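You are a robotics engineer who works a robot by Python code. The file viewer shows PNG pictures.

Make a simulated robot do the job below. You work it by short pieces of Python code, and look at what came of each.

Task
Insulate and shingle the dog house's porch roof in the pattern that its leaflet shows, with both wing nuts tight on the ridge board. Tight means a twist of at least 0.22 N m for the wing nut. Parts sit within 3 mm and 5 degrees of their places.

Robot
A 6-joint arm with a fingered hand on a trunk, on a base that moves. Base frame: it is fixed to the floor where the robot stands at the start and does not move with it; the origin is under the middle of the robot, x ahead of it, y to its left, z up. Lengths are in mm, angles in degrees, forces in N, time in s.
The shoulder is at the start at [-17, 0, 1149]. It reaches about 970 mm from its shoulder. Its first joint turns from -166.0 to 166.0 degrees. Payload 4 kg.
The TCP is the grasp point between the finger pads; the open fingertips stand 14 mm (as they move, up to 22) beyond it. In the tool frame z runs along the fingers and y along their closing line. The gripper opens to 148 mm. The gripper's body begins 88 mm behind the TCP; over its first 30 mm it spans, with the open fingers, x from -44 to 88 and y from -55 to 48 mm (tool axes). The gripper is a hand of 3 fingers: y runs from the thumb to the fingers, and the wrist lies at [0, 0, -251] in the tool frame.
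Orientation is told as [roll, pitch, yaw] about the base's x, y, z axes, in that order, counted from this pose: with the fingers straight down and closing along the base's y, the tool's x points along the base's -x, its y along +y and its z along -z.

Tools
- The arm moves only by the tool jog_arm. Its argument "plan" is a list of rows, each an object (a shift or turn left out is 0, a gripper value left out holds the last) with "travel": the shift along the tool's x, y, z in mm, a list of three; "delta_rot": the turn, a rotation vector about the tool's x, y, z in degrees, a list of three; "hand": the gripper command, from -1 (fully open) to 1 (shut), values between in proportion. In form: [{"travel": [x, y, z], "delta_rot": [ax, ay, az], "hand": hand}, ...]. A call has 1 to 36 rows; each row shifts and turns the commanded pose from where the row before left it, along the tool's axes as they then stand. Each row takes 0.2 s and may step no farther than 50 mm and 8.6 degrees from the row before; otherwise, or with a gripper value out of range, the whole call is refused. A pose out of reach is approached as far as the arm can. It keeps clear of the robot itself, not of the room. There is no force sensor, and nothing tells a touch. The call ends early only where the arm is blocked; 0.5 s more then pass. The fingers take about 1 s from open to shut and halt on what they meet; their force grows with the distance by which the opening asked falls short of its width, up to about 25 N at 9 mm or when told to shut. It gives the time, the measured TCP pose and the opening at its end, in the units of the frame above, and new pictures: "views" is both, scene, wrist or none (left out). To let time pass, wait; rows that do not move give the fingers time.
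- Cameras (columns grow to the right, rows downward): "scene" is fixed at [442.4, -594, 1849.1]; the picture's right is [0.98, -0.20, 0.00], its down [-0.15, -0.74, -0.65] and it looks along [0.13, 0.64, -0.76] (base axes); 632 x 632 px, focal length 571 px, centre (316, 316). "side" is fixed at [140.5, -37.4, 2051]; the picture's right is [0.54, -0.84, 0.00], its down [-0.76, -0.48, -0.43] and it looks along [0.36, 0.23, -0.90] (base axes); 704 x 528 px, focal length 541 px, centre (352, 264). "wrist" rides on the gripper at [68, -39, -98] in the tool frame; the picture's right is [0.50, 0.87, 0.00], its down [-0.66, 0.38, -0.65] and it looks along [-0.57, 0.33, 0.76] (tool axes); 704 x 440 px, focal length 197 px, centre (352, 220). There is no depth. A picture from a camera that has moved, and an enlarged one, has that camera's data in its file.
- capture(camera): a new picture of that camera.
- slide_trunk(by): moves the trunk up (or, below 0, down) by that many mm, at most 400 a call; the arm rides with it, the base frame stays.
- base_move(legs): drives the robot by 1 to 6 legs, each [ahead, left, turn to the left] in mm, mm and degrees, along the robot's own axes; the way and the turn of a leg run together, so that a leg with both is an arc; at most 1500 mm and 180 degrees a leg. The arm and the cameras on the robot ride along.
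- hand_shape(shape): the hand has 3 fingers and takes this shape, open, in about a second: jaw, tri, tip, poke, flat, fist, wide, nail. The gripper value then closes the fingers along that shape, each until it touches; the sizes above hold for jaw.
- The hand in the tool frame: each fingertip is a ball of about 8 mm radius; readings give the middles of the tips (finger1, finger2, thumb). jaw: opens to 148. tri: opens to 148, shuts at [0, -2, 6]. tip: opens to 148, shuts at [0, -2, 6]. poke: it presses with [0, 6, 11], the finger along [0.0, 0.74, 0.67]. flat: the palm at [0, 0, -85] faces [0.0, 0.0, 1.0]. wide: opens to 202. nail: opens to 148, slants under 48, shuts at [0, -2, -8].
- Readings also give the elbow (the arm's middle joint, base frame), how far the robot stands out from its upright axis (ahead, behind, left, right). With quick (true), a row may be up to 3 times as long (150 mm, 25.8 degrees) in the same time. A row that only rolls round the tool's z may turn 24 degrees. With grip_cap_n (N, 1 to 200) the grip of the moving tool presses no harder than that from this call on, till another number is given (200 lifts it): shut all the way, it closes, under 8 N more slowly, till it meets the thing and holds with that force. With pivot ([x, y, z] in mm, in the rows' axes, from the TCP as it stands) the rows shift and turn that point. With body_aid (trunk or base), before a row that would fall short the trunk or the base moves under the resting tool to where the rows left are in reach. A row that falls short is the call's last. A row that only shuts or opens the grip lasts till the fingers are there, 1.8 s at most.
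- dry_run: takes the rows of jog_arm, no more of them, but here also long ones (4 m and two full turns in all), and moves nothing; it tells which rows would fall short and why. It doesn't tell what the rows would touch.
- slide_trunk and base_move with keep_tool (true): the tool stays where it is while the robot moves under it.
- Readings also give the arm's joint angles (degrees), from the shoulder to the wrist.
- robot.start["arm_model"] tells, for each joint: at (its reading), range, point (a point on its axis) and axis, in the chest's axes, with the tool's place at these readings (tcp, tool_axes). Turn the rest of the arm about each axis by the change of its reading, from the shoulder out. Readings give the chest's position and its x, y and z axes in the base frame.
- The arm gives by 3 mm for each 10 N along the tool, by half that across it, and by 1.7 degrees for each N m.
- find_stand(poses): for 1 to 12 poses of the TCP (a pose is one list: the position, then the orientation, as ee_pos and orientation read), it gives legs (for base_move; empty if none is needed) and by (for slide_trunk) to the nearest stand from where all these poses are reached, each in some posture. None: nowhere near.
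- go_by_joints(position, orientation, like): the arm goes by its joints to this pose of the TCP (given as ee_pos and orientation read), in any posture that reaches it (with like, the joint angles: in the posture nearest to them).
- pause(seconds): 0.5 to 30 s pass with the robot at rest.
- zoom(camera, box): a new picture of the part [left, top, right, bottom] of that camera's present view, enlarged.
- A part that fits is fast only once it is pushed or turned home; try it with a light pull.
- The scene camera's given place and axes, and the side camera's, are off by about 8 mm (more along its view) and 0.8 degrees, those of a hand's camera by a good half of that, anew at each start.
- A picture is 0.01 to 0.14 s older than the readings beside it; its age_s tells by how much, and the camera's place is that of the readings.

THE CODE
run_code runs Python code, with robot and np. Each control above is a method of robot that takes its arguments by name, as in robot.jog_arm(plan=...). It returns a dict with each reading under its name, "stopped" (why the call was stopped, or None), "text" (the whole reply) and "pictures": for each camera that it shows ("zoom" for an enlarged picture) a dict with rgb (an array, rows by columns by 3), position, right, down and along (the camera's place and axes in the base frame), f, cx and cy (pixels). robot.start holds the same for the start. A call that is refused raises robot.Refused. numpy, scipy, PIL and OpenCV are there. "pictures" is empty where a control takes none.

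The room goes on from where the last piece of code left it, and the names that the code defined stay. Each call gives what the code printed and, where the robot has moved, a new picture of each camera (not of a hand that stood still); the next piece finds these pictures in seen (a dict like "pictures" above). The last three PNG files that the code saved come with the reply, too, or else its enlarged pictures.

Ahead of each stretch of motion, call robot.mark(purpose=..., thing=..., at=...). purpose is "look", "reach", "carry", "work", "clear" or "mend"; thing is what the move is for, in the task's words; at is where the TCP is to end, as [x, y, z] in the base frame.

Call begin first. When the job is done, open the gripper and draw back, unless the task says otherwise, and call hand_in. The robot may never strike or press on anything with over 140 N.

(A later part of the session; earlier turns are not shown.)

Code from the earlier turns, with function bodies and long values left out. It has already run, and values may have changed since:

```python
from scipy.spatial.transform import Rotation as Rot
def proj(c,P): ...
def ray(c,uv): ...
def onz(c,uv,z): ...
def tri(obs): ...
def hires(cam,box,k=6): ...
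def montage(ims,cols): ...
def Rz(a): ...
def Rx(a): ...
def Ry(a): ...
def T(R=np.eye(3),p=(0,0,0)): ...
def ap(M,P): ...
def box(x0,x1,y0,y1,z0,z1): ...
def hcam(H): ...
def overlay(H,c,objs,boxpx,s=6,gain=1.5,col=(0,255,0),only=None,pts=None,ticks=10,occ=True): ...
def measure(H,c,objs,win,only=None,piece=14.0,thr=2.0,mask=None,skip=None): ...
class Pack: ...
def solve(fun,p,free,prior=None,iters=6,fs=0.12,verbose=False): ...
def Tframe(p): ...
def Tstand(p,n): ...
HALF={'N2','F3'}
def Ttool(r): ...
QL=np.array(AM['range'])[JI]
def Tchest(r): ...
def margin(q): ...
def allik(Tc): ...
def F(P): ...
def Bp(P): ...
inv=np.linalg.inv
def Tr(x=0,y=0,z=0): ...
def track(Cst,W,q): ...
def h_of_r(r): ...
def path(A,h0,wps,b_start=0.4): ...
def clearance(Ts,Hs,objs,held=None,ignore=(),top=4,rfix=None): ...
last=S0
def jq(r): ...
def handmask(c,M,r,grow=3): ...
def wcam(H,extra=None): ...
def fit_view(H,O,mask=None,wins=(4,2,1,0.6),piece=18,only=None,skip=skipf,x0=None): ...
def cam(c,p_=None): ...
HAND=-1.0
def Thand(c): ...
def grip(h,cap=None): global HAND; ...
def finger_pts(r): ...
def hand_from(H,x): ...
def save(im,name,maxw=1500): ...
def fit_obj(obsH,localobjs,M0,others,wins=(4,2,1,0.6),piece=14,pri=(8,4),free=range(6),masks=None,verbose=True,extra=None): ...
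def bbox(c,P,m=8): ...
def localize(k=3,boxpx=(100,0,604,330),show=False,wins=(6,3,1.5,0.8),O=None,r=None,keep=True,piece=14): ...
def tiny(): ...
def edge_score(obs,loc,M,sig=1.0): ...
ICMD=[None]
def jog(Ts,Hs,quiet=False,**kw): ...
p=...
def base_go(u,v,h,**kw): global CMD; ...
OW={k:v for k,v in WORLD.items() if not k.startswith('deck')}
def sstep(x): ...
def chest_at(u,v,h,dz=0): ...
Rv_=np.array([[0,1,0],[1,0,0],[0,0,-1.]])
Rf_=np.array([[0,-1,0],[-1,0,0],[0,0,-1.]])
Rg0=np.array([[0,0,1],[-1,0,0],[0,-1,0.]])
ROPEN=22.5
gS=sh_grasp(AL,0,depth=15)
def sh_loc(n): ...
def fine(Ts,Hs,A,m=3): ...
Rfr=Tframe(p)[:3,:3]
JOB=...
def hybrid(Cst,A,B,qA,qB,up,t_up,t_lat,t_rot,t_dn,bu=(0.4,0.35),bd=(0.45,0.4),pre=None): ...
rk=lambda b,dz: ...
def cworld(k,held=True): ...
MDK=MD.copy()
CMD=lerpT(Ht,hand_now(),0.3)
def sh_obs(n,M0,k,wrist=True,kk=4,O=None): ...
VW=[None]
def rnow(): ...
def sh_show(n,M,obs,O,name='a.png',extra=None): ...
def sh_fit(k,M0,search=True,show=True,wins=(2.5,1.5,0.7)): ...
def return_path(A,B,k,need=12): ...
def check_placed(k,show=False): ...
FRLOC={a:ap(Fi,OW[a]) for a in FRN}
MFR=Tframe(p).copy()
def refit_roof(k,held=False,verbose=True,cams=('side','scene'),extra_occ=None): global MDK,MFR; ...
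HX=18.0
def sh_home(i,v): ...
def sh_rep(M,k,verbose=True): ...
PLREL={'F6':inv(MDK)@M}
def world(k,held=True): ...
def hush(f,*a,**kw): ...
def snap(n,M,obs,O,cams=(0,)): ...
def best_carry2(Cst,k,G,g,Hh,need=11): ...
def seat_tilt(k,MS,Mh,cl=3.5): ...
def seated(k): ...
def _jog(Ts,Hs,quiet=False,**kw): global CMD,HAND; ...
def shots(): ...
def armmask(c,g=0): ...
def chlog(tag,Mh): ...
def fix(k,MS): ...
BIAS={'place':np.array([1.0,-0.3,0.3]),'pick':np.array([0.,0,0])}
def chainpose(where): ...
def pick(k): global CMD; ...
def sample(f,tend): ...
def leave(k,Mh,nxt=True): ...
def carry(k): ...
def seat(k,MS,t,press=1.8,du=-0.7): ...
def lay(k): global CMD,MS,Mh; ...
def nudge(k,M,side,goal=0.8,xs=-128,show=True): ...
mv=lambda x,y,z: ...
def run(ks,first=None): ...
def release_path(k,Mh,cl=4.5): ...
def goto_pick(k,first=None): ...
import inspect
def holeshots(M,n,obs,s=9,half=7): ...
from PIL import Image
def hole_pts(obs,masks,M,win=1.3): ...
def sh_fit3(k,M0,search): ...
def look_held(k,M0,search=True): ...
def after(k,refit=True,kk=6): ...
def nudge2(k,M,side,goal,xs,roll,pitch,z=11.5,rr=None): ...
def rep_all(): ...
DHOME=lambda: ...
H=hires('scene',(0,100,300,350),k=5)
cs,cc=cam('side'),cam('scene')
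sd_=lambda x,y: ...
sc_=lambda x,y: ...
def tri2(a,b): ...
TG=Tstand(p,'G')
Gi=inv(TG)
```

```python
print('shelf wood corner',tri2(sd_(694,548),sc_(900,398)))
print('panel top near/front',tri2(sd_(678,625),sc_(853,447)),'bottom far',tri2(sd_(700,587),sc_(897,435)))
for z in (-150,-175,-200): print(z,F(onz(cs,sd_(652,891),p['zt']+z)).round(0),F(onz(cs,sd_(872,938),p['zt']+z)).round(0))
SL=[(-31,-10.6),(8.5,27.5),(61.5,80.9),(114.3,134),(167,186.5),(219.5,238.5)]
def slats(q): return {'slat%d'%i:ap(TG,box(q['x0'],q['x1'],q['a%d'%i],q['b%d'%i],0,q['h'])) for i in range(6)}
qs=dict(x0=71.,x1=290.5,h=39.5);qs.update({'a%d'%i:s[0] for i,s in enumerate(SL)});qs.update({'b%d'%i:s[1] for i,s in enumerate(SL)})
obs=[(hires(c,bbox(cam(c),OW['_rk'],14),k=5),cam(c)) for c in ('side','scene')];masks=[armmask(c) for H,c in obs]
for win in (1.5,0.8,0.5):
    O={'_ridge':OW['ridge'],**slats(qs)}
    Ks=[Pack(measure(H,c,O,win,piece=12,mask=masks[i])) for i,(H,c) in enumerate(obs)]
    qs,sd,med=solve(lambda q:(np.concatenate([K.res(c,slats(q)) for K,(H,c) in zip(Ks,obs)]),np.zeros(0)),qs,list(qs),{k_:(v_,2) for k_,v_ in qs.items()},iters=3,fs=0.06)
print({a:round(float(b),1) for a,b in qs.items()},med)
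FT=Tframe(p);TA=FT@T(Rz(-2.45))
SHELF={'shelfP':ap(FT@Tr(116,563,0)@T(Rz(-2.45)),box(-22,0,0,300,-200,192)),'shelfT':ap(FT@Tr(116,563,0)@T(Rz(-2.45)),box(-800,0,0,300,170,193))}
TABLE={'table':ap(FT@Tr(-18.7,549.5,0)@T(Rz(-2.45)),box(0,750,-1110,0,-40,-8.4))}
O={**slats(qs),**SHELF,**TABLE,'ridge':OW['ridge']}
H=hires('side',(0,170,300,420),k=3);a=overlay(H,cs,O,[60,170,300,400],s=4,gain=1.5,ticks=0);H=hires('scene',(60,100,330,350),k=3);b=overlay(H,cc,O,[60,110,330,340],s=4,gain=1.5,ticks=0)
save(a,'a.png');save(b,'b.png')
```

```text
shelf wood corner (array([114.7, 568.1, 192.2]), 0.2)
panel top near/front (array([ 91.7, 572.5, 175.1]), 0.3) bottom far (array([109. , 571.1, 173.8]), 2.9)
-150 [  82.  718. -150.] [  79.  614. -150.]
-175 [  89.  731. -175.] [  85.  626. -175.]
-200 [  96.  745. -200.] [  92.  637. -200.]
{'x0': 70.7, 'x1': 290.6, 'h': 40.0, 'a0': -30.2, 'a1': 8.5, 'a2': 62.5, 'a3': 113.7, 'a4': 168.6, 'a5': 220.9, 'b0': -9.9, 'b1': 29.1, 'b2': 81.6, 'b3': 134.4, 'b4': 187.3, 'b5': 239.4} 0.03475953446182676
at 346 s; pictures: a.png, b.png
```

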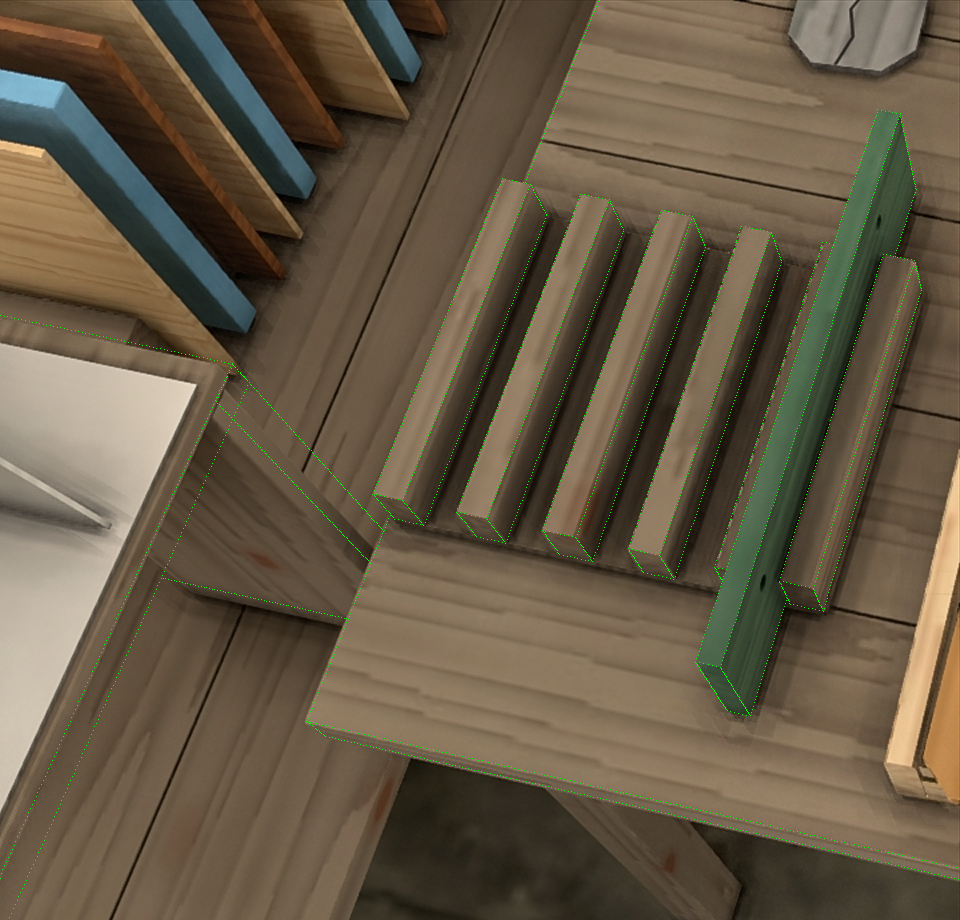

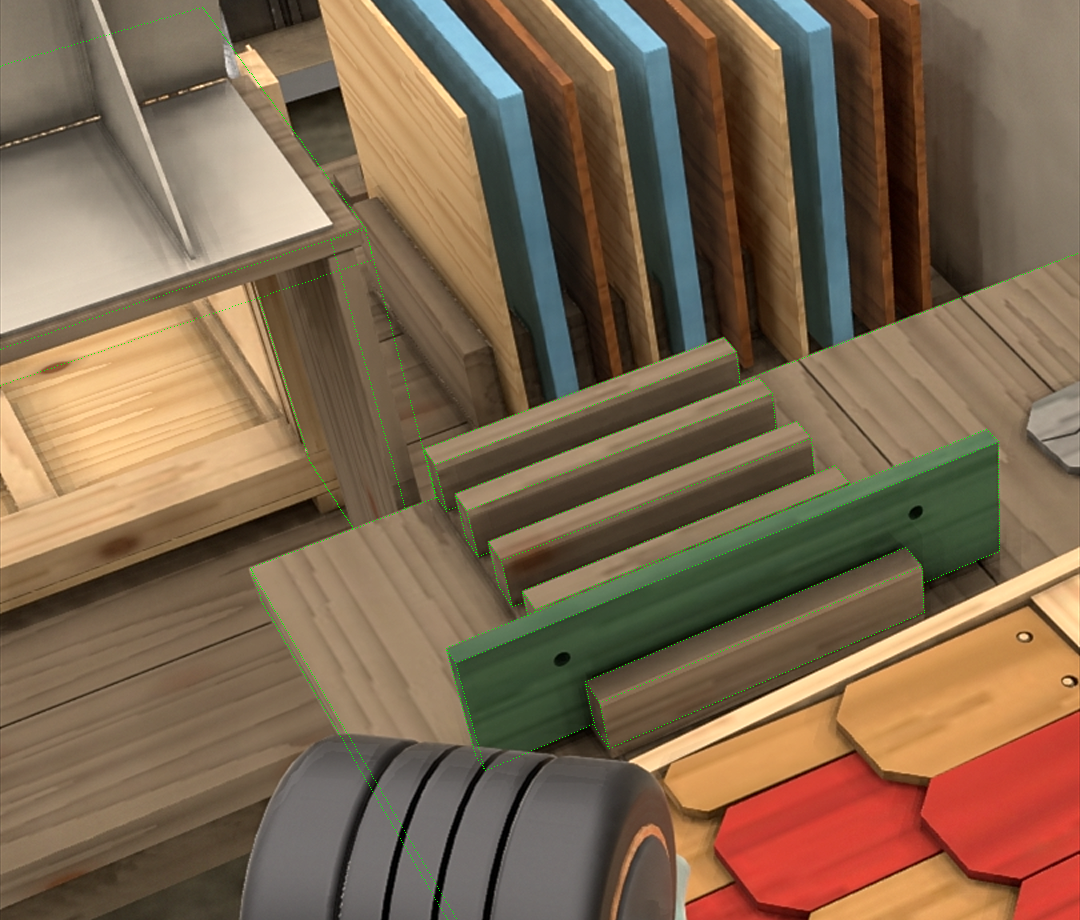

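```python
SLATS=slats(qs);SHELF={'shelfP':ap(FT@Tr(111,570,0)@T(Rz(-2.45)),box(-21,0,0,300,-200,192)),'shelfT':ap(FT@Tr(116,566,0)@T(Rz(-2.45)),box(-800,0,0,300,170,193))}
print(last['text']);print(QL,jq(last).round(0));print(Rv_,Rf_,Rg0,Rfr)
GL,Gw,Gt=p['GL'],p['Gw'],p['Gt']
# ridge-local frame: x = width (0 at plain edge, + toward the hole edge), y = length (centred), z = thickness (0 at underside)
RLOC={'ridge':box(0,Gw,-GL/2,GL/2,0,Gt)};RHX=62.0
def handR(zdir,thumb):
    z=np.array(zdir,float);z/=np.linalg.norm(z);y=-np.array(thumb,float);y-=z*(y@z);y/=np.linalg.norm(y);return np.c_[np.cross(y,z),y,z]
dirF=lambda a:np.array([np.cos(np.radians(a)),np.sin(np.radians(a)),0])
def HF(pos,zdir,thumb): return FT@T(handR(zdir,thumb),np.array(pos,float))
dn=[0,0,-1]
for b in ((-285,0,41),(-285,60,41),(-315,0,41)):
    Cst=chest_at(*b);print(b)
    for nm,M in (('g1',HF((208.6,292.5,80),dn,dirF(87.55))),('lay',HF((88,393,48),dirF(30)+[0,0,-0.1],[0,0,1])),('g2',HF((107,402,53),dn,dirF(30))),('g2n',HF((133,417,53),dn,dirF(210))),('fin',HF((378,0,71),dn,dirF(180))),('finF',HF((342,0,71),dn,dirF(0))),('studL',HF((376.7,120,85),dn,dirF(180))),('nut',HF((-8,-315,18),dn,dirF(180)))):
        print('  ',nm,[q.round(0).tolist() for q in allik(inv(Cst)@M)])
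```

```text
time_s: 345.6
ee_pos: [620.2, 23.0, 915.8]
orientation: [-65.8, -1.3, 112.1]
width: 26.7
shape: jaw
fingertips: [[17.9, 10.4, 6.6], [-17.4, 9.8, 6.1], [0.2, -20.9, 5.8]]
joint angles: [-6.8, 52.4, 0.0, 109.6, -126.3, 57.2, -11.3]
elbow: [372.1, -179.5, 1344.3]
joints allow a turn about the tool's z of: [180.0, -160.0]
trunk travel left (down, up): [-316.0, 1.0]
robot x, y, heading: [260.0, -487.6, 63.5]
stands out: [643.0, 260.0, 336.0, 260.0]
chest position: [245.3, -520.3, 1169.9]
chest axes: [[0.4424, 0.8942, -0.0688], [-0.8963, 0.4435, 0.0], [0.0305, 0.0617, 0.9976]]
[[-164.  164.]
 [ -84.  118.]
 [   2.  147.]
 [-164.  164.]
 [-115.  115.]
 [-172.  172.]] [  -7.   52.  110. -126.   57.  -11.]
[[ 0.  1.  0.]
 [ 1.  0.  0.]
 [ 0.  0. -1.]] [[ 0. -1.  0.]
 [-1.  0.  0.]
 [ 0.  0. -1.]] [[ 0.  0.  1.]
 [-1.  0.  0.]
 [ 0. -1.  0.]] [[ 0.92 -0.38  0.  ]
 [ 0.38  0.92  0.  ]
 [ 0.    0.    1.  ]]
(-285, 0, 41)
   g1 [[10.0, 46.0, 86.0, -179.0, -44.0, -58.0], [10.0, 46.0, 86.0, 1.0, 44.0, 122.0]]
   lay [[-17.0, 69.0, 123.0, 29.0, -98.0, -174.0], [-17.0, 69.0, 123.0, -151.0, 98.0, 6.0]]
   g2 [[-5.0, 47.0, 89.0, 179.0, -40.0, 16.0], [-5.0, 47.0, 89.0, -0.0, 40.0, -164.0]]
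   g2n [[-4.0, 51.0, 81.0, 180.0, -44.0, -165.0], [-4.0, 51.0, 81.0, -0.0, 44.0, 15.0]]
   fin [[41.0, 61.0, 58.0, -177.0, -58.0, 179.0], [41.0, 61.0, 58.0, 3.0, 58.0, -1.0]]
   finF [[41.0, 55.0, 71.0, -177.0, -51.0, -2.0], [41.0, 55.0, 71.0, 3.0, 51.0, 178.0]]
   studL [[31.0, 61.0, 54.0, -178.0, -62.0, -171.0], [31.0, 61.0, 54.0, 2.0, 62.0, 9.0]]
   nut [[88.0, 43.0, 120.0, -167.0, -17.0, 120.0], [88.0, 43.0, 120.0, 13.0, 17.0, -60.0]]
(-285, 60, 41)
   g1 [[16.0, 43.0, 93.0, -178.0, -40.0, -63.0], [16.0, 43.0, 93.0, 2.0, 40.0, 117.0]]
   lay [[-11.0, 71.0, 130.0, 23.0, -107.0, -172.0], [-11.0, 71.0, 130.0, -157.0, 107.0, 8.0]]
   g2 [[-0.0, 43.0, 99.0, 180.0, -34.0, 11.0], [-0.0, 43.0, 99.0, 0.0, 34.0, -169.0]]
   g2n [[1.0, 46.0, 92.0, -180.0, -38.0, -170.0], [1.0, 46.0, 92.0, 0.0, 38.0, 10.0]]
   fin [[46.0, 62.0, 57.0, -177.0, -59.0, 173.0], [46.0, 62.0, 57.0, 3.0, 59.0, -7.0]]
   finF [[46.0, 55.0, 70.0, -176.0, -52.0, -7.0], [46.0, 55.0, 70.0, 4.0, 52.0, 173.0]]
   studL [[36.0, 60.0, 57.0, -177.0, -60.0, -176.0], [36.0, 60.0, 57.0, 3.0, 60.0, 4.0]]
   nut [[93.0, 46.0, 111.0, -170.0, -23.0, 118.0], [93.0, 46.0, 111.0, 10.0, 23.0, -62.0]]
(-315, 0, 41)
   g1 [[12.0, 49.0, 79.0, -179.0, -48.0, -59.0], [12.0, 49.0, 79.0, 1.0, 48.0, 121.0]]
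   lay [[-13.0, 68.0, 120.0, 24.0, -96.0, -176.0], [-13.0, 68.0, 120.0, -156.0, 96.0, 4.0]]
   g2 [[-3.0, 50.0, 83.0, 180.0, -43.0, 14.0], [-3.0, 50.0, 83.0, -0.0, 43.0, -166.0]]
   g2n [[-2.0, 54.0, 75.0, 180.0, -47.0, -167.0], [-2.0, 54.0, 75.0, -0.0, 47.0, 13.0]]
   fin [[41.0, 68.0, 43.0, -177.0, -66.0, 179.0], [41.0, 68.0, 43.0, 3.0, 66.0, -1.0]]
   finF [[41.0, 60.0, 60.0, -177.0, -57.0, -1.0], [41.0, 60.0, 60.0, 3.0, 57.0, 179.0]]
   studL [[31.0, 69.0, 38.0, -178.0, -70.0, -171.0], [31.0, 69.0, 38.0, 2.0, 70.0, 9.0]]
   nut [[85.0, 44.0, 116.0, -169.0, -20.0, 125.0], [85.0, 44.0, 116.0, 11.0, 20.0, -55.0]]
at 346 s; pictures: none, as the robot has not moved
```

```python
print(gS.round(2),ROPEN,BIAS);print([np.round(finger_pts(r),1).tolist() for r in (7,26,50,68,72,76,82)])
```

```text
[[   0.     -0.09    1.   -141.1 ]
 [  -1.      0.      0.      0.  ]
 [   0.     -1.     -0.09    0.35]
 [   0.      0.      0.      1.  ]] 22.5 {'place': array([ 1. , -0.3,  0.3]), 'pick': array([0., 0., 0.])}
[[[8.0, 4.5, 10.0], [26.0, -9.0, 10.5], [50.0, -38.0, 12.0], [44.0, -88.0, 12.0]], [[27.0, 4.5, 10.0], [39.8, -11.6, 10.5], [56.6, -41.9, 12.0], [44.0, -88.0, 12.0]], [[51.0, 4.5, 10.0], [56.9, -13.9, 10.5], [62.1, -45.3, 12.0], [44.0, -88.0, 12.0]], [[69.0, 4.5, 10.0], [69.0, -15.1, 10.5], [64.8, -46.8, 12.0], [44.0, -88.0, 12.0]], [[73.0, 4.5, 10.0], [71.7, -15.4, 10.5], [65.3, -47.1, 12.0], [44.0, -88.0, 12.0]], [[77.0, 4.5, 10.0], [74.4, -15.6, 10.5], [65.9, -47.5, 12.0], [44.0, -88.0, 12.0]], [[83.0, 4.5, 10.0], [78.5, -16.0, 10.5], [66.8, -48.0, 12.0], [44.0, -88.0, 12.0]]]
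at 346 s; pictures: none, as the robot has not moved
```

```python
OW.pop('_rk',None);OW.update(SLATS)
def rworld(with_ridge=None):
    O={a:b for a,b in cworld(13,False).items() if a!='ridge'};O.update(SHELF);O.update(TABLE)
    if with_ridge is not None:O['ridge']=ap(with_ridge,RLOC['ridge'])
    return O
def vworld(with_ridge=None):
    O={a:b for a,b in world(13,False).items() if a!='ridge'}
    if with_ridge is not None:O['ridge']=ap(with_ridge,RLOC['ridge'])
    return O
# ridge frame when standing: x up, z toward the right (thumb side), y along
Rst=np.c_[[0,0,1],[-1,0,0],[0,-1,0]].astype(float);assert np.linalg.det(Rst)>0
RSTAND=TG@T(Rst,np.array([GL/2,Gt/2,0]));print(np.abs(np.sort(ap(RSTAND,RLOC['ridge']),0)-np.sort(OW['ridge'],0)).max())
DEP=18.0
g1=T(handR([-1,0,0],[0,0,1]),np.array([Gw-DEP+6,0,Gt/2-7.5]))   # hand in the ridge frame
G1=RSTAND@g1
# lying: z up, x toward the robot
RLAY=TG@T(Rz(180),np.array([qs['x0']+17.0+Gw/2,88.0,qs['h']]));print(F(ap(RLAY,RLOC['ridge']))[:4].round(1))
def lay_hand(pitch,tilt=0,dz=0):
    pv=np.array([0,-7.5,6.]);return Tr(0,0,dz)@RLAY@T(Ry(-tilt))@g1@Tr(*pv)@T(Rx(-pitch))@Tr(*(-pv))
print('hand dir',(Rfr.T@lay_hand(10)[:3,2]).round(2),F(lay_hand(10)[:3,3]).round(1),(Rfr.T@lay_hand(0,10)[:3,2]).round(2))
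RG=(Gw+16)/1.5
g2=T(handR([0,0,-1],[-1,0,0]),np.array([RG-8,0,7.5+6]))
RHOME=lambda:MFR@Tr(p['su']-RHX,0,29.5+p['drh'])
BST=(-308,0,41);Cst=chest_at(*BST)
for nm,M in (('g1',G1),('lay',lay_hand(10)),('g2',RLAY@g2),('fin',RHOME()@g2)): print(nm,F(M[:3,3]).round(0),[q.round(0).tolist() for q in allik(inv(Cst)@M)])
O=rworld()
print(clearance([G1],[0],O,rfix=29));print(clearance([lay_hand(10)],[0],O,rfix=(8,22)),clearance([lay_hand(10)],[0],O,rfix=29))
print(clearance([RLAY@g2],[0],O,rfix=82),clearance([RLAY@g2],[0],O,rfix=72));print(clearance([RHOME()@g2],[0],O,rfix=72),clearance([RHOME()@g2],[0],O,rfix=82))
```

```text
5.684341886080802e-14
[[173.1 562.8  40. ]
 [ 81.5 566.8  40. ]
 [ 66.  206.   40. ]
 [157.6 202.   40. ]]
hand dir [ 0.98 -0.04 -0.17] [ 84.6 385.9  40.7] [ 0.98 -0.04 -0.17]
g1 [209. 300.  80.] [[11.0, 49.0, 80.0, -179.0, -48.0, 122.0], [11.0, 49.0, 80.0, 1.0, 48.0, -58.0]]
lay [ 85. 386.  41.] [[-27.0, 67.0, 105.0, -109.0, 81.0, -4.0], [-27.0, 67.0, 105.0, 71.0, -81.0, 176.0]]
g2 [102. 385.  54.] [[-2.0, 47.0, 89.0, 180.0, -40.0, 46.0], [-2.0, 47.0, 89.0, -0.0, 40.0, -134.0]]
fin [378.  -0.  71.] [[41.0, 66.0, 47.0, -177.0, -64.0, 179.0], [41.0, 66.0, 47.0, 3.0, 64.0, -1.0]]
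[(('hand', 'slat0'), (25.1, 0, 0)), (('hand', 'slat1'), (25.1, 0, 0)), (('hand', 'slat2'), (32.0, 0, 0)), (('hand', 'onF3'), (53.3, 0, 16))]
[(('hand', 'slat2'), (4.3, 0, 0)), (('hand', 'slat3'), (10.3, 0, 6)), (('hand', 'table'), (19.1, 0, 4)), (('hand', 'slat1'), (25.9, 0, 2))] [(('hand', 'slat2'), (6.1, 0, 0)), (('hand', 'slat3'), (6.1, 0, 6)), (('hand', 'table'), (16.1, 0, 4)), (('hand', 'slat1'), (18.6, 0, 1))]
[(('hand', 'slat2'), (-1.0, 0, 12)), (('hand', 'slat3'), (16.2, 0, 13)), (('hand', 'slat0'), (29.7, 0, 2)), (('hand', 'slat1'), (29.7, 0, 2))] [(('hand', 'slat2'), (-1.0, 0, 12)), (('hand', 'slat3'), (16.2, 0, 13)), (('hand', 'slat0'), (26.3, 0, 2)), (('hand', 'slat1'), (26.3, 0, 2))]
[(('hand', 'onF1'), (-0.5, 0, 12)), (('hand', 'onN0'), (-0.5, 0, 12)), (('hand', 'deckR'), (6.8, 0, 6)), (('hand', 'deckB2'), (7.4, 0, 12))] [(('hand', 'onF1'), (-1.3, 0, 12)), (('hand', 'onN0'), (-1.3, 0, 12)), (('hand', 'leaf'), (5.0, 0, 8)), (('hand', 'deckB2'), (6.6, 0, 12))]
at 346 s; pictures: none, as the robot has not moved
```

```python
RLAY=FT@T(Rz(180),np.array([102.6+17.0+Gw/2,384.7,qs['h']]));print(F(ap(RLAY,RLOC['ridge']))[:4].round(1))
x,y,a=last['robot x, y, heading'];dB=Bp([BST[0],BST[1],0])-np.array([x,y,p['zt']]);dB[2]=0;print(Rfr.T@dB)
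A1=Tr(*(-dB))@Tr(0,0,58)@G1;Cst=Tchest(last);QG1=np.array([11,47,80,1,50,-58.])
up=A1[2,3]-CMD[2,3]
f=hybrid(Cst,CMD,A1,jq(last),QG1,up,(0.12,0.55),(0.4,1.4),(0.35,1.5),(1,2),bu=(0.24,0.4));Ts=sample(f,1.8);Ts[-1]=A1
Hs=[HAND+(h_of_r(29)-HAND)*sstep(np.clip((i-1)/5,0,1)) for i in range(len(Ts))]
W,Hh=fine(Ts,Hs,CMD,3);Q=track(Cst,Ts,jq(last));print(len(Ts),clearance(W[2:],Hh[2:],rworld(RSTAND)),min(margin(q) for q in Q),np.abs(np.diff(Q,axis=0)).max(0).round(0))
print(clearance([Tr(*(dB*s))@A1 for s in np.linspace(0,1,30)],[h_of_r(29)]*30,rworld(RSTAND)))
assert clearance(W[2:],Hh[2:],rworld(RSTAND))[0][1][0]>3
robot.mark(purpose='reach',thing='ridge board',at=[round(float(x)) for x in G1[:3,3]])
assert jog(Ts,Hs,quiet=True,quick=True)
print(F(Ttool(last)[:3,3]).round(0))
base_go(*BST)
```

```text
[[165.4 565.3  40. ]
 [ 73.8 565.3  40. ]
 [ 73.8 204.1  40. ]
 [165.4 204.1  40. ]]
[ 35.77 470.11   0.  ]
9 [(('hand', 'onF0'), (8.4, 0, 0)), (('hand', 'onN2'), (12.7, 0, 4)), (('hand', 'railR'), (13.7, 0, 3)), (('hand', 'onN3'), (14.8, 0, 8))] 36.87442791054971 [ 6.  4. 14. 24.  7. 12.]
[(('hand', 'ridge'), (31.5, 25, 0)), (('hand', 'onF0'), (52.9, 0, 0)), (('hand', 'onN0'), (53.3, 3, 0)), (('hand', 'onF1'), (53.8, 8, 0))]
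[ 174. -169.  140.]
t 351.4 stopped None | pos [467.5, 442.7, 967.1] [-0.1, 0.2, 19.8] F [203.01 310.62 138.71] | w 41.6 tips [[24.7, 14.2, 6.3], [-25.0, 14.1, 5.8], [-0.1, -29.1, 6.3]] | q [ 11.   44.1  78.    1.   54.1 -57.5]
   base at [-316.66    7.8 ] 41.4685249306016 trunk [-316.0, 1.0]
at 351 s; pictures: scene, wrist, side
```

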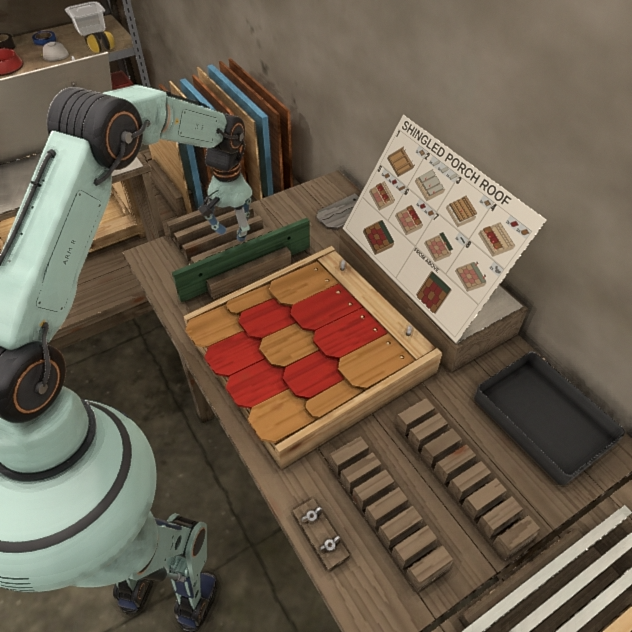

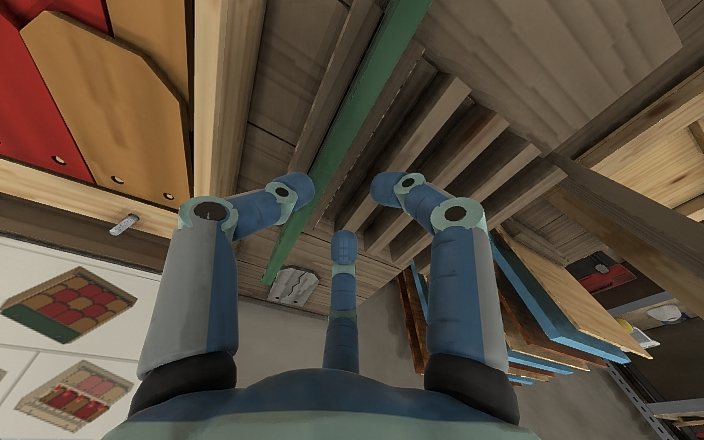

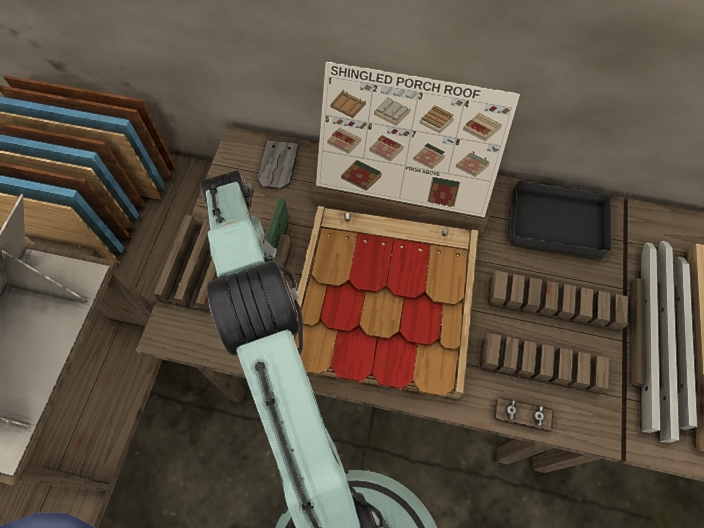

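```python
refit_roof(13)
P=np.vstack([ap(MFR,V) for V in FRLOC.values()]);obs=[(hires(c,bbox(cam(c),P,10),k=6),cam(c)) for c in ('side','scene')];masks=[armmask(c) for H,c in obs]
for k,(n,i,v) in enumerate(JOB):
    O={a:b for a,b in vworld().items() if a!='on'+n};M0=MDK@PLREL[n]
    M=fit_obj(obs,{'S':sh_loc(n)},M0,O,wins=(0.8,0.5,0.4),piece=7,masks=masks,pri=(2,2),free=(0,1,5),verbose=False) if k<9 else M0
    if k>=9:
        hp=hole_pts(obs,masks,M0,win=1.0);ex=lambda M:np.concatenate([(ap(M,np.array([-HX,y,p['st']]))-P_)[:2]*1.5 for y,P_,m in hp]+[np.zeros(0)])
        M=fit_obj(obs,{'S':sh_loc(n)},M0,O,wins=(0.8,0.5,0.4),piece=7,masks=masks,pri=(2,2),free=(0,1,5),verbose=False,extra=ex)
    PLREL[n]=inv(MDK)@M
rep_all()
H,c=obs[0];save(overlay(H,c,vworld(),list(bbox(c,P,6)),s=7,gain=1.3,ticks=0),'a.png')
ims=[]
for H,c in obs:
    for s in (1,-1):
        u=proj(c,ap(MFR,np.array([[p['su'],s*120,72]])))[0];b=[int(u[0])-12,int(u[1])-12,int(u[0])+12,int(u[1])+12];A=np.linspace(0,2*np.pi,13)[:-1]
        pts=np.vstack([ap(MFR,np.c_[p['su']+4*np.cos(A),s*120+4*np.sin(A),np.full(12,z)]) for z in (58,84)])
        ims.append(overlay(H,c,{},b,s=16,gain=1.0,ticks=0,pts=pts))
save(montage(ims,4),'b.png')
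```

```text
frame moved [0.1 0.1] yaw -0.03 | deck in frame [-0.8 -0.5] yaw 0.15
0 F6 rel deck [1.  0.1] rel frame [-0.1 -0.2] yaw 0.2
1 F5 rel deck [ 0.4 -0.2] rel frame [-0.5 -0.5] yaw 0.0
2 N5 rel deck [ 0.9 -0.1] rel frame [ 0.3 -0.4] yaw 0.3
3 F4 rel deck [0.5 0.3] rel frame [ 0.1 -0. ] yaw -0.7
4 F3 rel deck [ 0.7 -0.6] rel frame [-0.5 -0.6] yaw -0.5
5 F2 rel deck [ 0.8 -2.6] rel frame [-0.2 -2.7] yaw -0.2
6 N4 rel deck [ 0.5 -0.8] rel frame [-0.3 -0.9] yaw -0.5
7 N3 rel deck [ 0.4 -0.8] rel frame [-0.1 -0.8] yaw 0.5
8 N2 rel deck [ 0.4 -1.2] rel frame [ 0.1 -1.3] yaw 1.9
9 N1 rel deck [ 0.3 -2.1] rel frame [-0.8 -1.9] yaw 1.3
10 F1 rel deck [ 0.6 -1.3] rel frame [-0.3 -1.1] yaw 0.6
11 N0 rel deck [ 0.7 -0.6] rel frame [ 0.1 -0.4] yaw 0.2
12 F0 rel deck [ 0.6 -1. ] rel frame [ 0.2 -0.8] yaw 0.5
at 351 s; pictures: a.png, b.png
```

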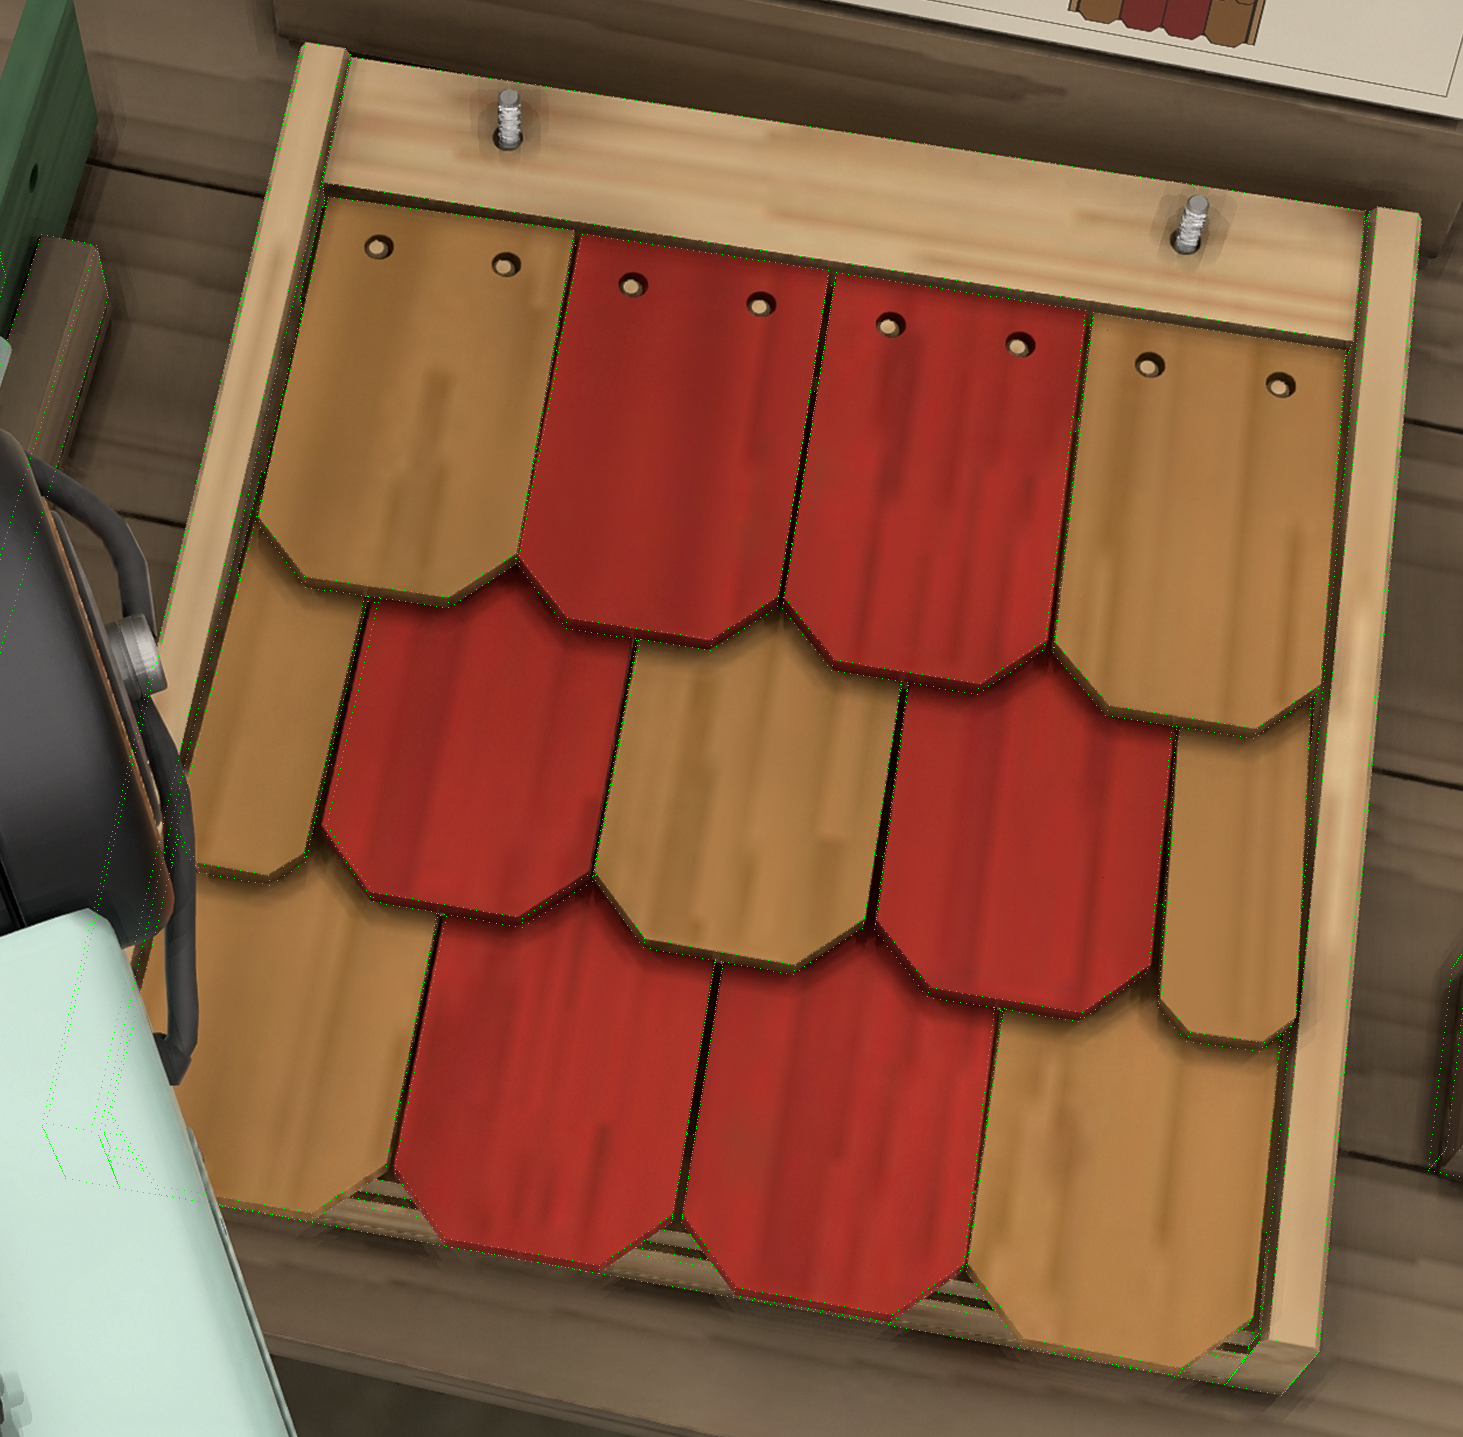

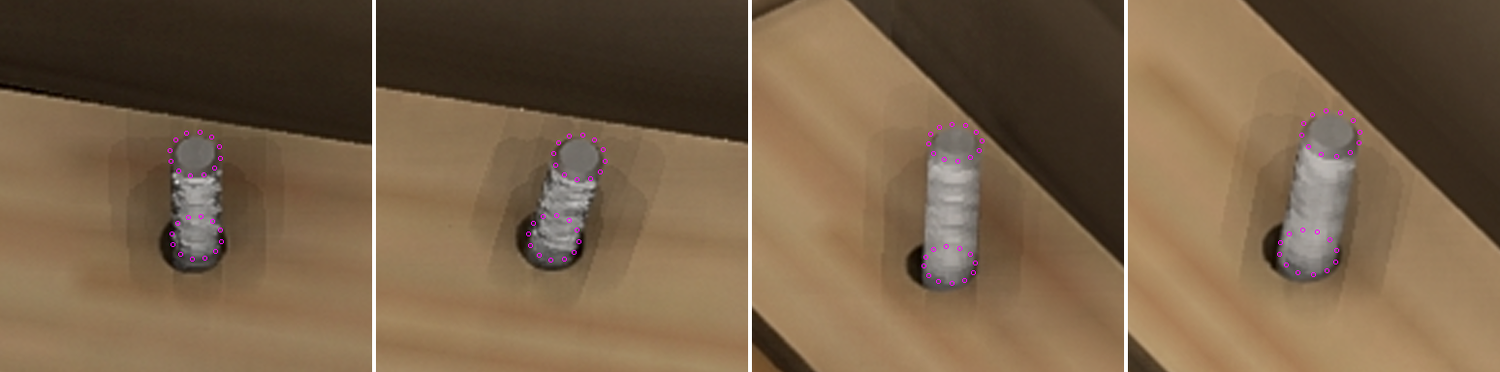

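```python
def tailview(k,c_i=0,s=22):
    n,i,v=JOB[k];H,c=obs[c_i];Hm=sh_home(i,v);w=p['sw'] if n not in HALF else p['sh']
    V=ap(Hm,np.array([[-152,-w-6,0],[-152,w+6,0],[-100,-w-6,8],[-100,w+6,8.]]));b=list(bbox(c,V,2))
    pts=ap(Hm,sh_loc(n)[6:]);return overlay(H,c,{},b,s=s,gain=1.3,ticks=0,pts=pts)
save(montage([tailview(5),tailview(6),tailview(8),tailview(9)],2),'a.png')
for k in (5,):
    n,i,v=JOB[k];O={a:b for a,b in vworld().items() if a!='on'+n}
    for dy in (-2,-1,0):
        M=fit_obj(obs,{'S':sh_loc(n)},sh_home(i,v)@Tr(0.6,dy,0),O,wins=(0.5,0.4,0.3),piece=5,masks=masks,pri=(2,2),free=(0,1,5),verbose=True);D=sh_rep(M,k);print((ap(D,np.array([-75,0,4.]))-[-75,0,4]).round(1))
```

```text
fit [ 0.17 -1.06  0.    0.    0.   -0.32] sd [0.08 0.23 0.14] med 0.078 [71, 53]
   F2 holes off [[0.9, -3.0, 0.0], [0.6, -3.0, 0.0]] roll -0.0 tilt 0.0 yaw -0.3
[ 0.8 -2.6  0. ]
   fit [ 0.11 -0.4   0.    0.    0.   -0.22] sd [0.08 0.27 0.16] med 0.093 [94, 77]
   F2 holes off [[0.8, -1.3, 0.0], [0.6, -1.3, 0.0]] roll -0.0 tilt 0.0 yaw -0.2
[ 0.7 -1.1  0. ]
   fit [ 0.11 -1.35  0.    0.    0.   -0.19] sd [0.08 0.27 0.16] med 0.093 [94, 77]
   F2 holes off [[0.8, -1.3, 0.0], [0.6, -1.3, 0.0]] roll -0.0 tilt 0.0 yaw -0.2
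[ 0.7 -1.1  0. ]
at 351 s; pictures: a.png
```

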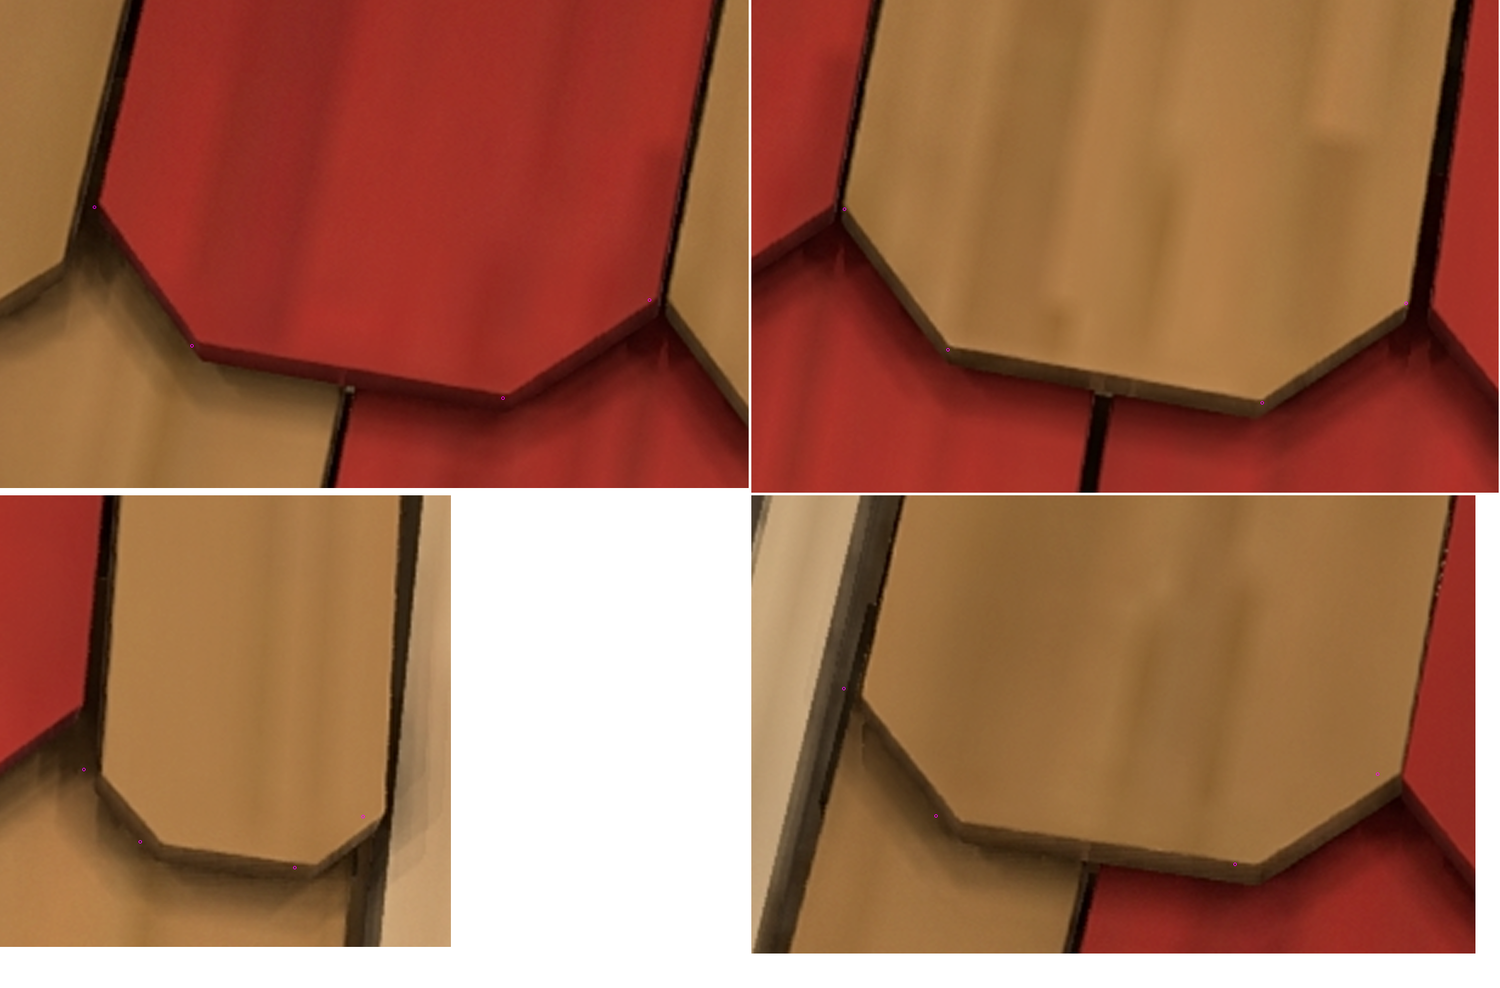

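```python
PLREL['F2']=inv(MDK)@M
ICMD[0]=Ttool(last)
Ht=localize(O=vworld(RSTAND),r=29,keep=False,boxpx=(60,0,640,330));print('true-read',(F(Ht[:3,3])-F(Ttool(last)[:3,3])).round(1),'true-CMD',(F(Ht[:3,3])-F(CMD[:3,3])).round(1),np.degrees(Rot.from_matrix(Ht[:3,:3]@CMD[:3,:3].T).as_rotvec()).round(2))
print((inv(G1)@Ht).round(2));tiny()
```

```text
view [ 1.09 -0.63  0.45  0.05  0.16 -0.01] sd [0.12 0.19 0.09 0.05 0.02 0.02] med 0.128 270
true-read [-2.3 -0.7 -1.9] true-CMD [-1.1  0.3  0.2] [ 0.16  0.09 -0.36]
[[  1.    -0.     0.     8.64]
 [  0.     1.    -0.     9.59]
 [ -0.     0.     1.   -57.14]
 [  0.     0.     0.     1.  ]]
at 351 s; pictures: a.png
```

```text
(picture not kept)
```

```python
CMD=Ht
Ts,Hs=path(CMD,HAND,[dict(T=Tr(0,0,30)@G1,v=80,b=0.25),dict(T=G1,v=70,b=0.25)],b_start=0.25)
W,Hh=fine(Ts,Hs,CMD,3);print(len(Ts),clearance(W,Hh,rworld(RSTAND),top=2))
robot.mark(purpose='reach',thing='ridge board',at=[round(float(x)) for x in G1[:3,3]])
assert jog(Ts,Hs,quiet=True,grip_cap_n=200)
Ht=localize(O=vworld(RSTAND),r=29,keep=False,boxpx=(60,0,640,330));D=inv(G1)@Ht;print(D[:3,3].round(1),np.degrees(Rot.from_matrix(D[:3,:3]).as_rotvec()).round(2));tiny()
if np.abs(D[:3,3]).max()<2.2:
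    CMD=Ht;grip(1,200)
```

```text
6 [(('hand', 'ridge'), (5.5, 8, 12)), (('hand', 'slat0'), (25.1, 17, 0))]
   view [ 1.01 -0.92 -1.19 -0.12  0.   -0.07] sd [0.14 0.21 0.1  0.06 0.03 0.02] med 0.161 194
[ 1.3 -1.9 -0.7] [-0.07  0.01  0.2 ]
t 354.3 stopped None | pos [477.5, 433.0, 912.0] [0.0, 0.1, 19.8] F [208.55 297.84  83.61] | w 18.3 tips [[15.1, 9.2, 5.9], [-11.8, 6.8, 6.6], [-0.3, -20.3, 5.5]] | q [ 12.2  49.5  78.1   1.2  48.6 -58.9]
at 354 s; pictures: scene, wrist, side, a.png
```

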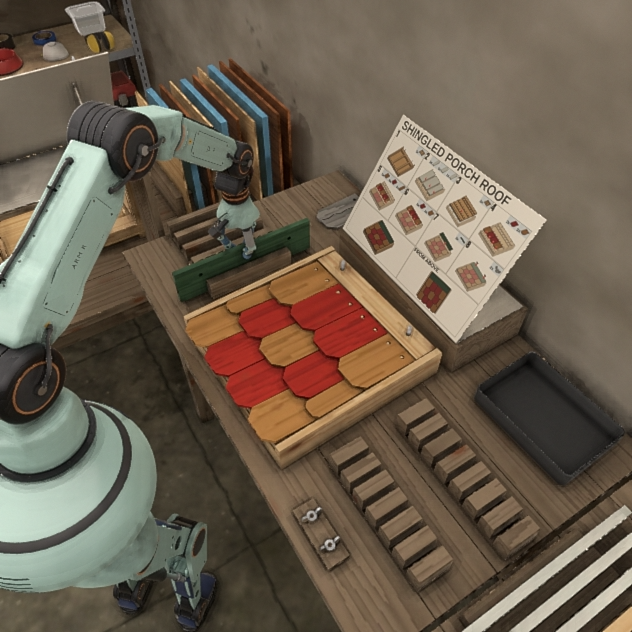

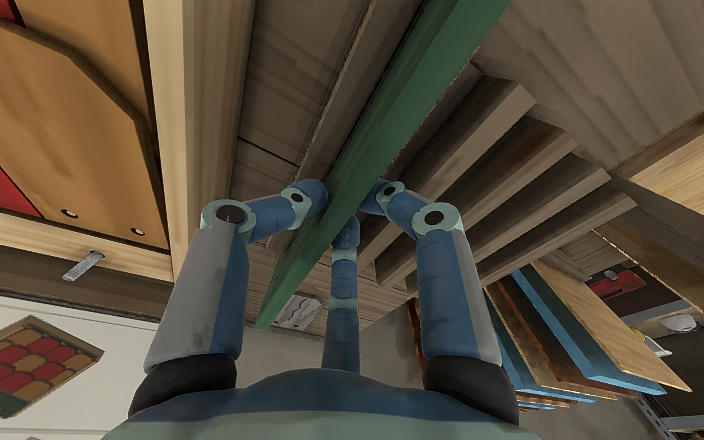

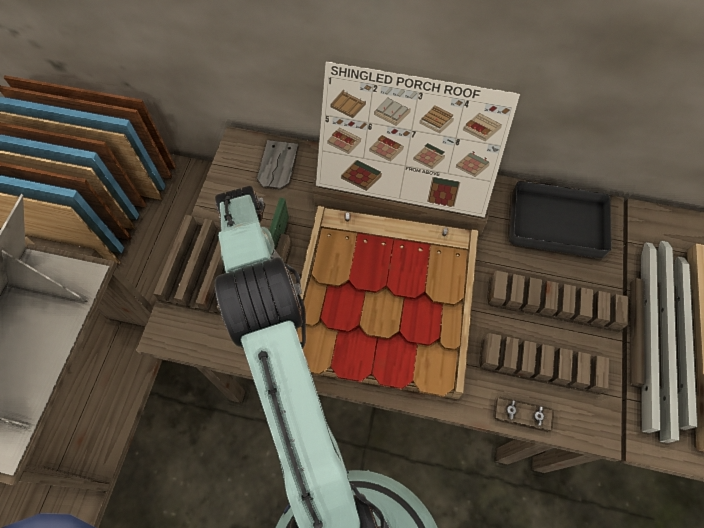

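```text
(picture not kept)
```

```python
def rb_obs(M0,kk=4,wbox=(40,0,664,360)):
    V=ap(M0,RLOC['ridge']);obs=[(hires(c,bbox(cam(c),V,14),k=kk),cam(c)) for c in ('side','scene')];masks=[armmask(c,4) for H,c in obs]
    H=hires('wrist',wbox,k=3);Mh=Thand(hcam(H));hm=handmask(wcam(H),Mh,rnow(),5)
    v=fit_view(H,{**vworld(),'_held':ap(M0@Tr(Gw/2,0,7)@np.diag([1.15,1.05,2,1])@Tr(-Gw/2,0,-7),RLOC['ridge'])},hm,wins=(4,2,1,0.6),piece=14)
    c=wcam(H,v['x']);Mh=hand_from(H,v['x']);obs.append((H,c));masks.append(hm);VW[0]=v
    return obs,masks,Mh
def rb_show(M,obs,name='a.png'):
    V=ap(M,RLOC['ridge']);A=np.linspace(0,2*np.pi,11)[:-1];pts=np.vstack([ap(M,np.c_[RHX+5*np.cos(A),y+5*np.sin(A),np.full(10,Gt)]) for y in (-120,120)]);ims=[]
    for H,c in obs:
        b=list(bbox(c,V,10)) if H['cam']!='wrist' else [0,0,704,440]
        b=[max(b[0],H['x0']),max(b[1],H['y0']),min(b[2],H['x0']+H['img'].shape[1]//H['k']),min(b[3],H['y0']+H['img'].shape[0]//H['k'])]
        ims.append(overlay(H,c,vworld(M),b,s=min(900/(b[2]-b[0]),620/(b[3]-b[1])),only=['ridge'],gain=1.5,ticks=0,pts=pts))
    save(montage(ims,2),name)
def eul(D): return Rot.from_matrix(D[:3,:3]).as_euler('xyz',degrees=True).round(2)
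def rb_fit(M0,search=None,wins=(2.5,1.5,0.7,0.5),show=True,pv=None,kk=4):
    obs,masks,Mh=rb_obs(M0,kk)
    if search:
        pv=np.array([Gw-DEP,0,7.]) if pv is None else pv
        c=[M0@Tr(*pv)@T(Rz(b)@Ry(a)@Rx(r_))@Tr(*(-pv)) for a in search[0] for b in search[1] for r_ in search[2]]
        M0=c[int(np.argmax([edge_score(obs,RLOC,M) for M in c]))]
    M=fit_obj(obs,RLOC,M0,vworld(),wins=wins,piece=10,masks=masks,pri=(6,5))
    if show:rb_show(M,obs)
    else:tiny()
    print('   true hand - CMD (F)',(F(Mh[:3,3])-F(CMD[:3,3])).round(1),'view med %.2f'%VW[0]['med'],'corners F',F(ap(M,RLOC['ridge'][:4])).round(1).tolist())
    return M,obs,Mh
MR,obs,Mh=rb_fit(RSTAND);D=inv(RSTAND)@MR;print(D[:3,3].round(1),eul(D));D=inv(g1)@inv(MR)@Mh;print('grasp dev',D[:3,3].round(1),eul(D))
```

```text
fit [-0.03 -0.02 -0.2  -0.09 -0.47  0.07] sd [0.09 0.08 0.11 0.02 0.06 0.04] med 0.047 [28, 97, 58]
   true hand - CMD (F) [0.2 0.1 0.1] view med 0.13 corners F [[389.3, 291.7, 0.2], [389.2, 290.9, 91.8], [28.4, 307.0, 91.4], [28.6, 307.8, -0.3]]
[-0.  -0.  -0.2] [-0.09 -0.47  0.07]
grasp dev [ 1.  -1.3 -0.9] [0.43 0.19 0.15]
at 354 s; pictures: a.png
```

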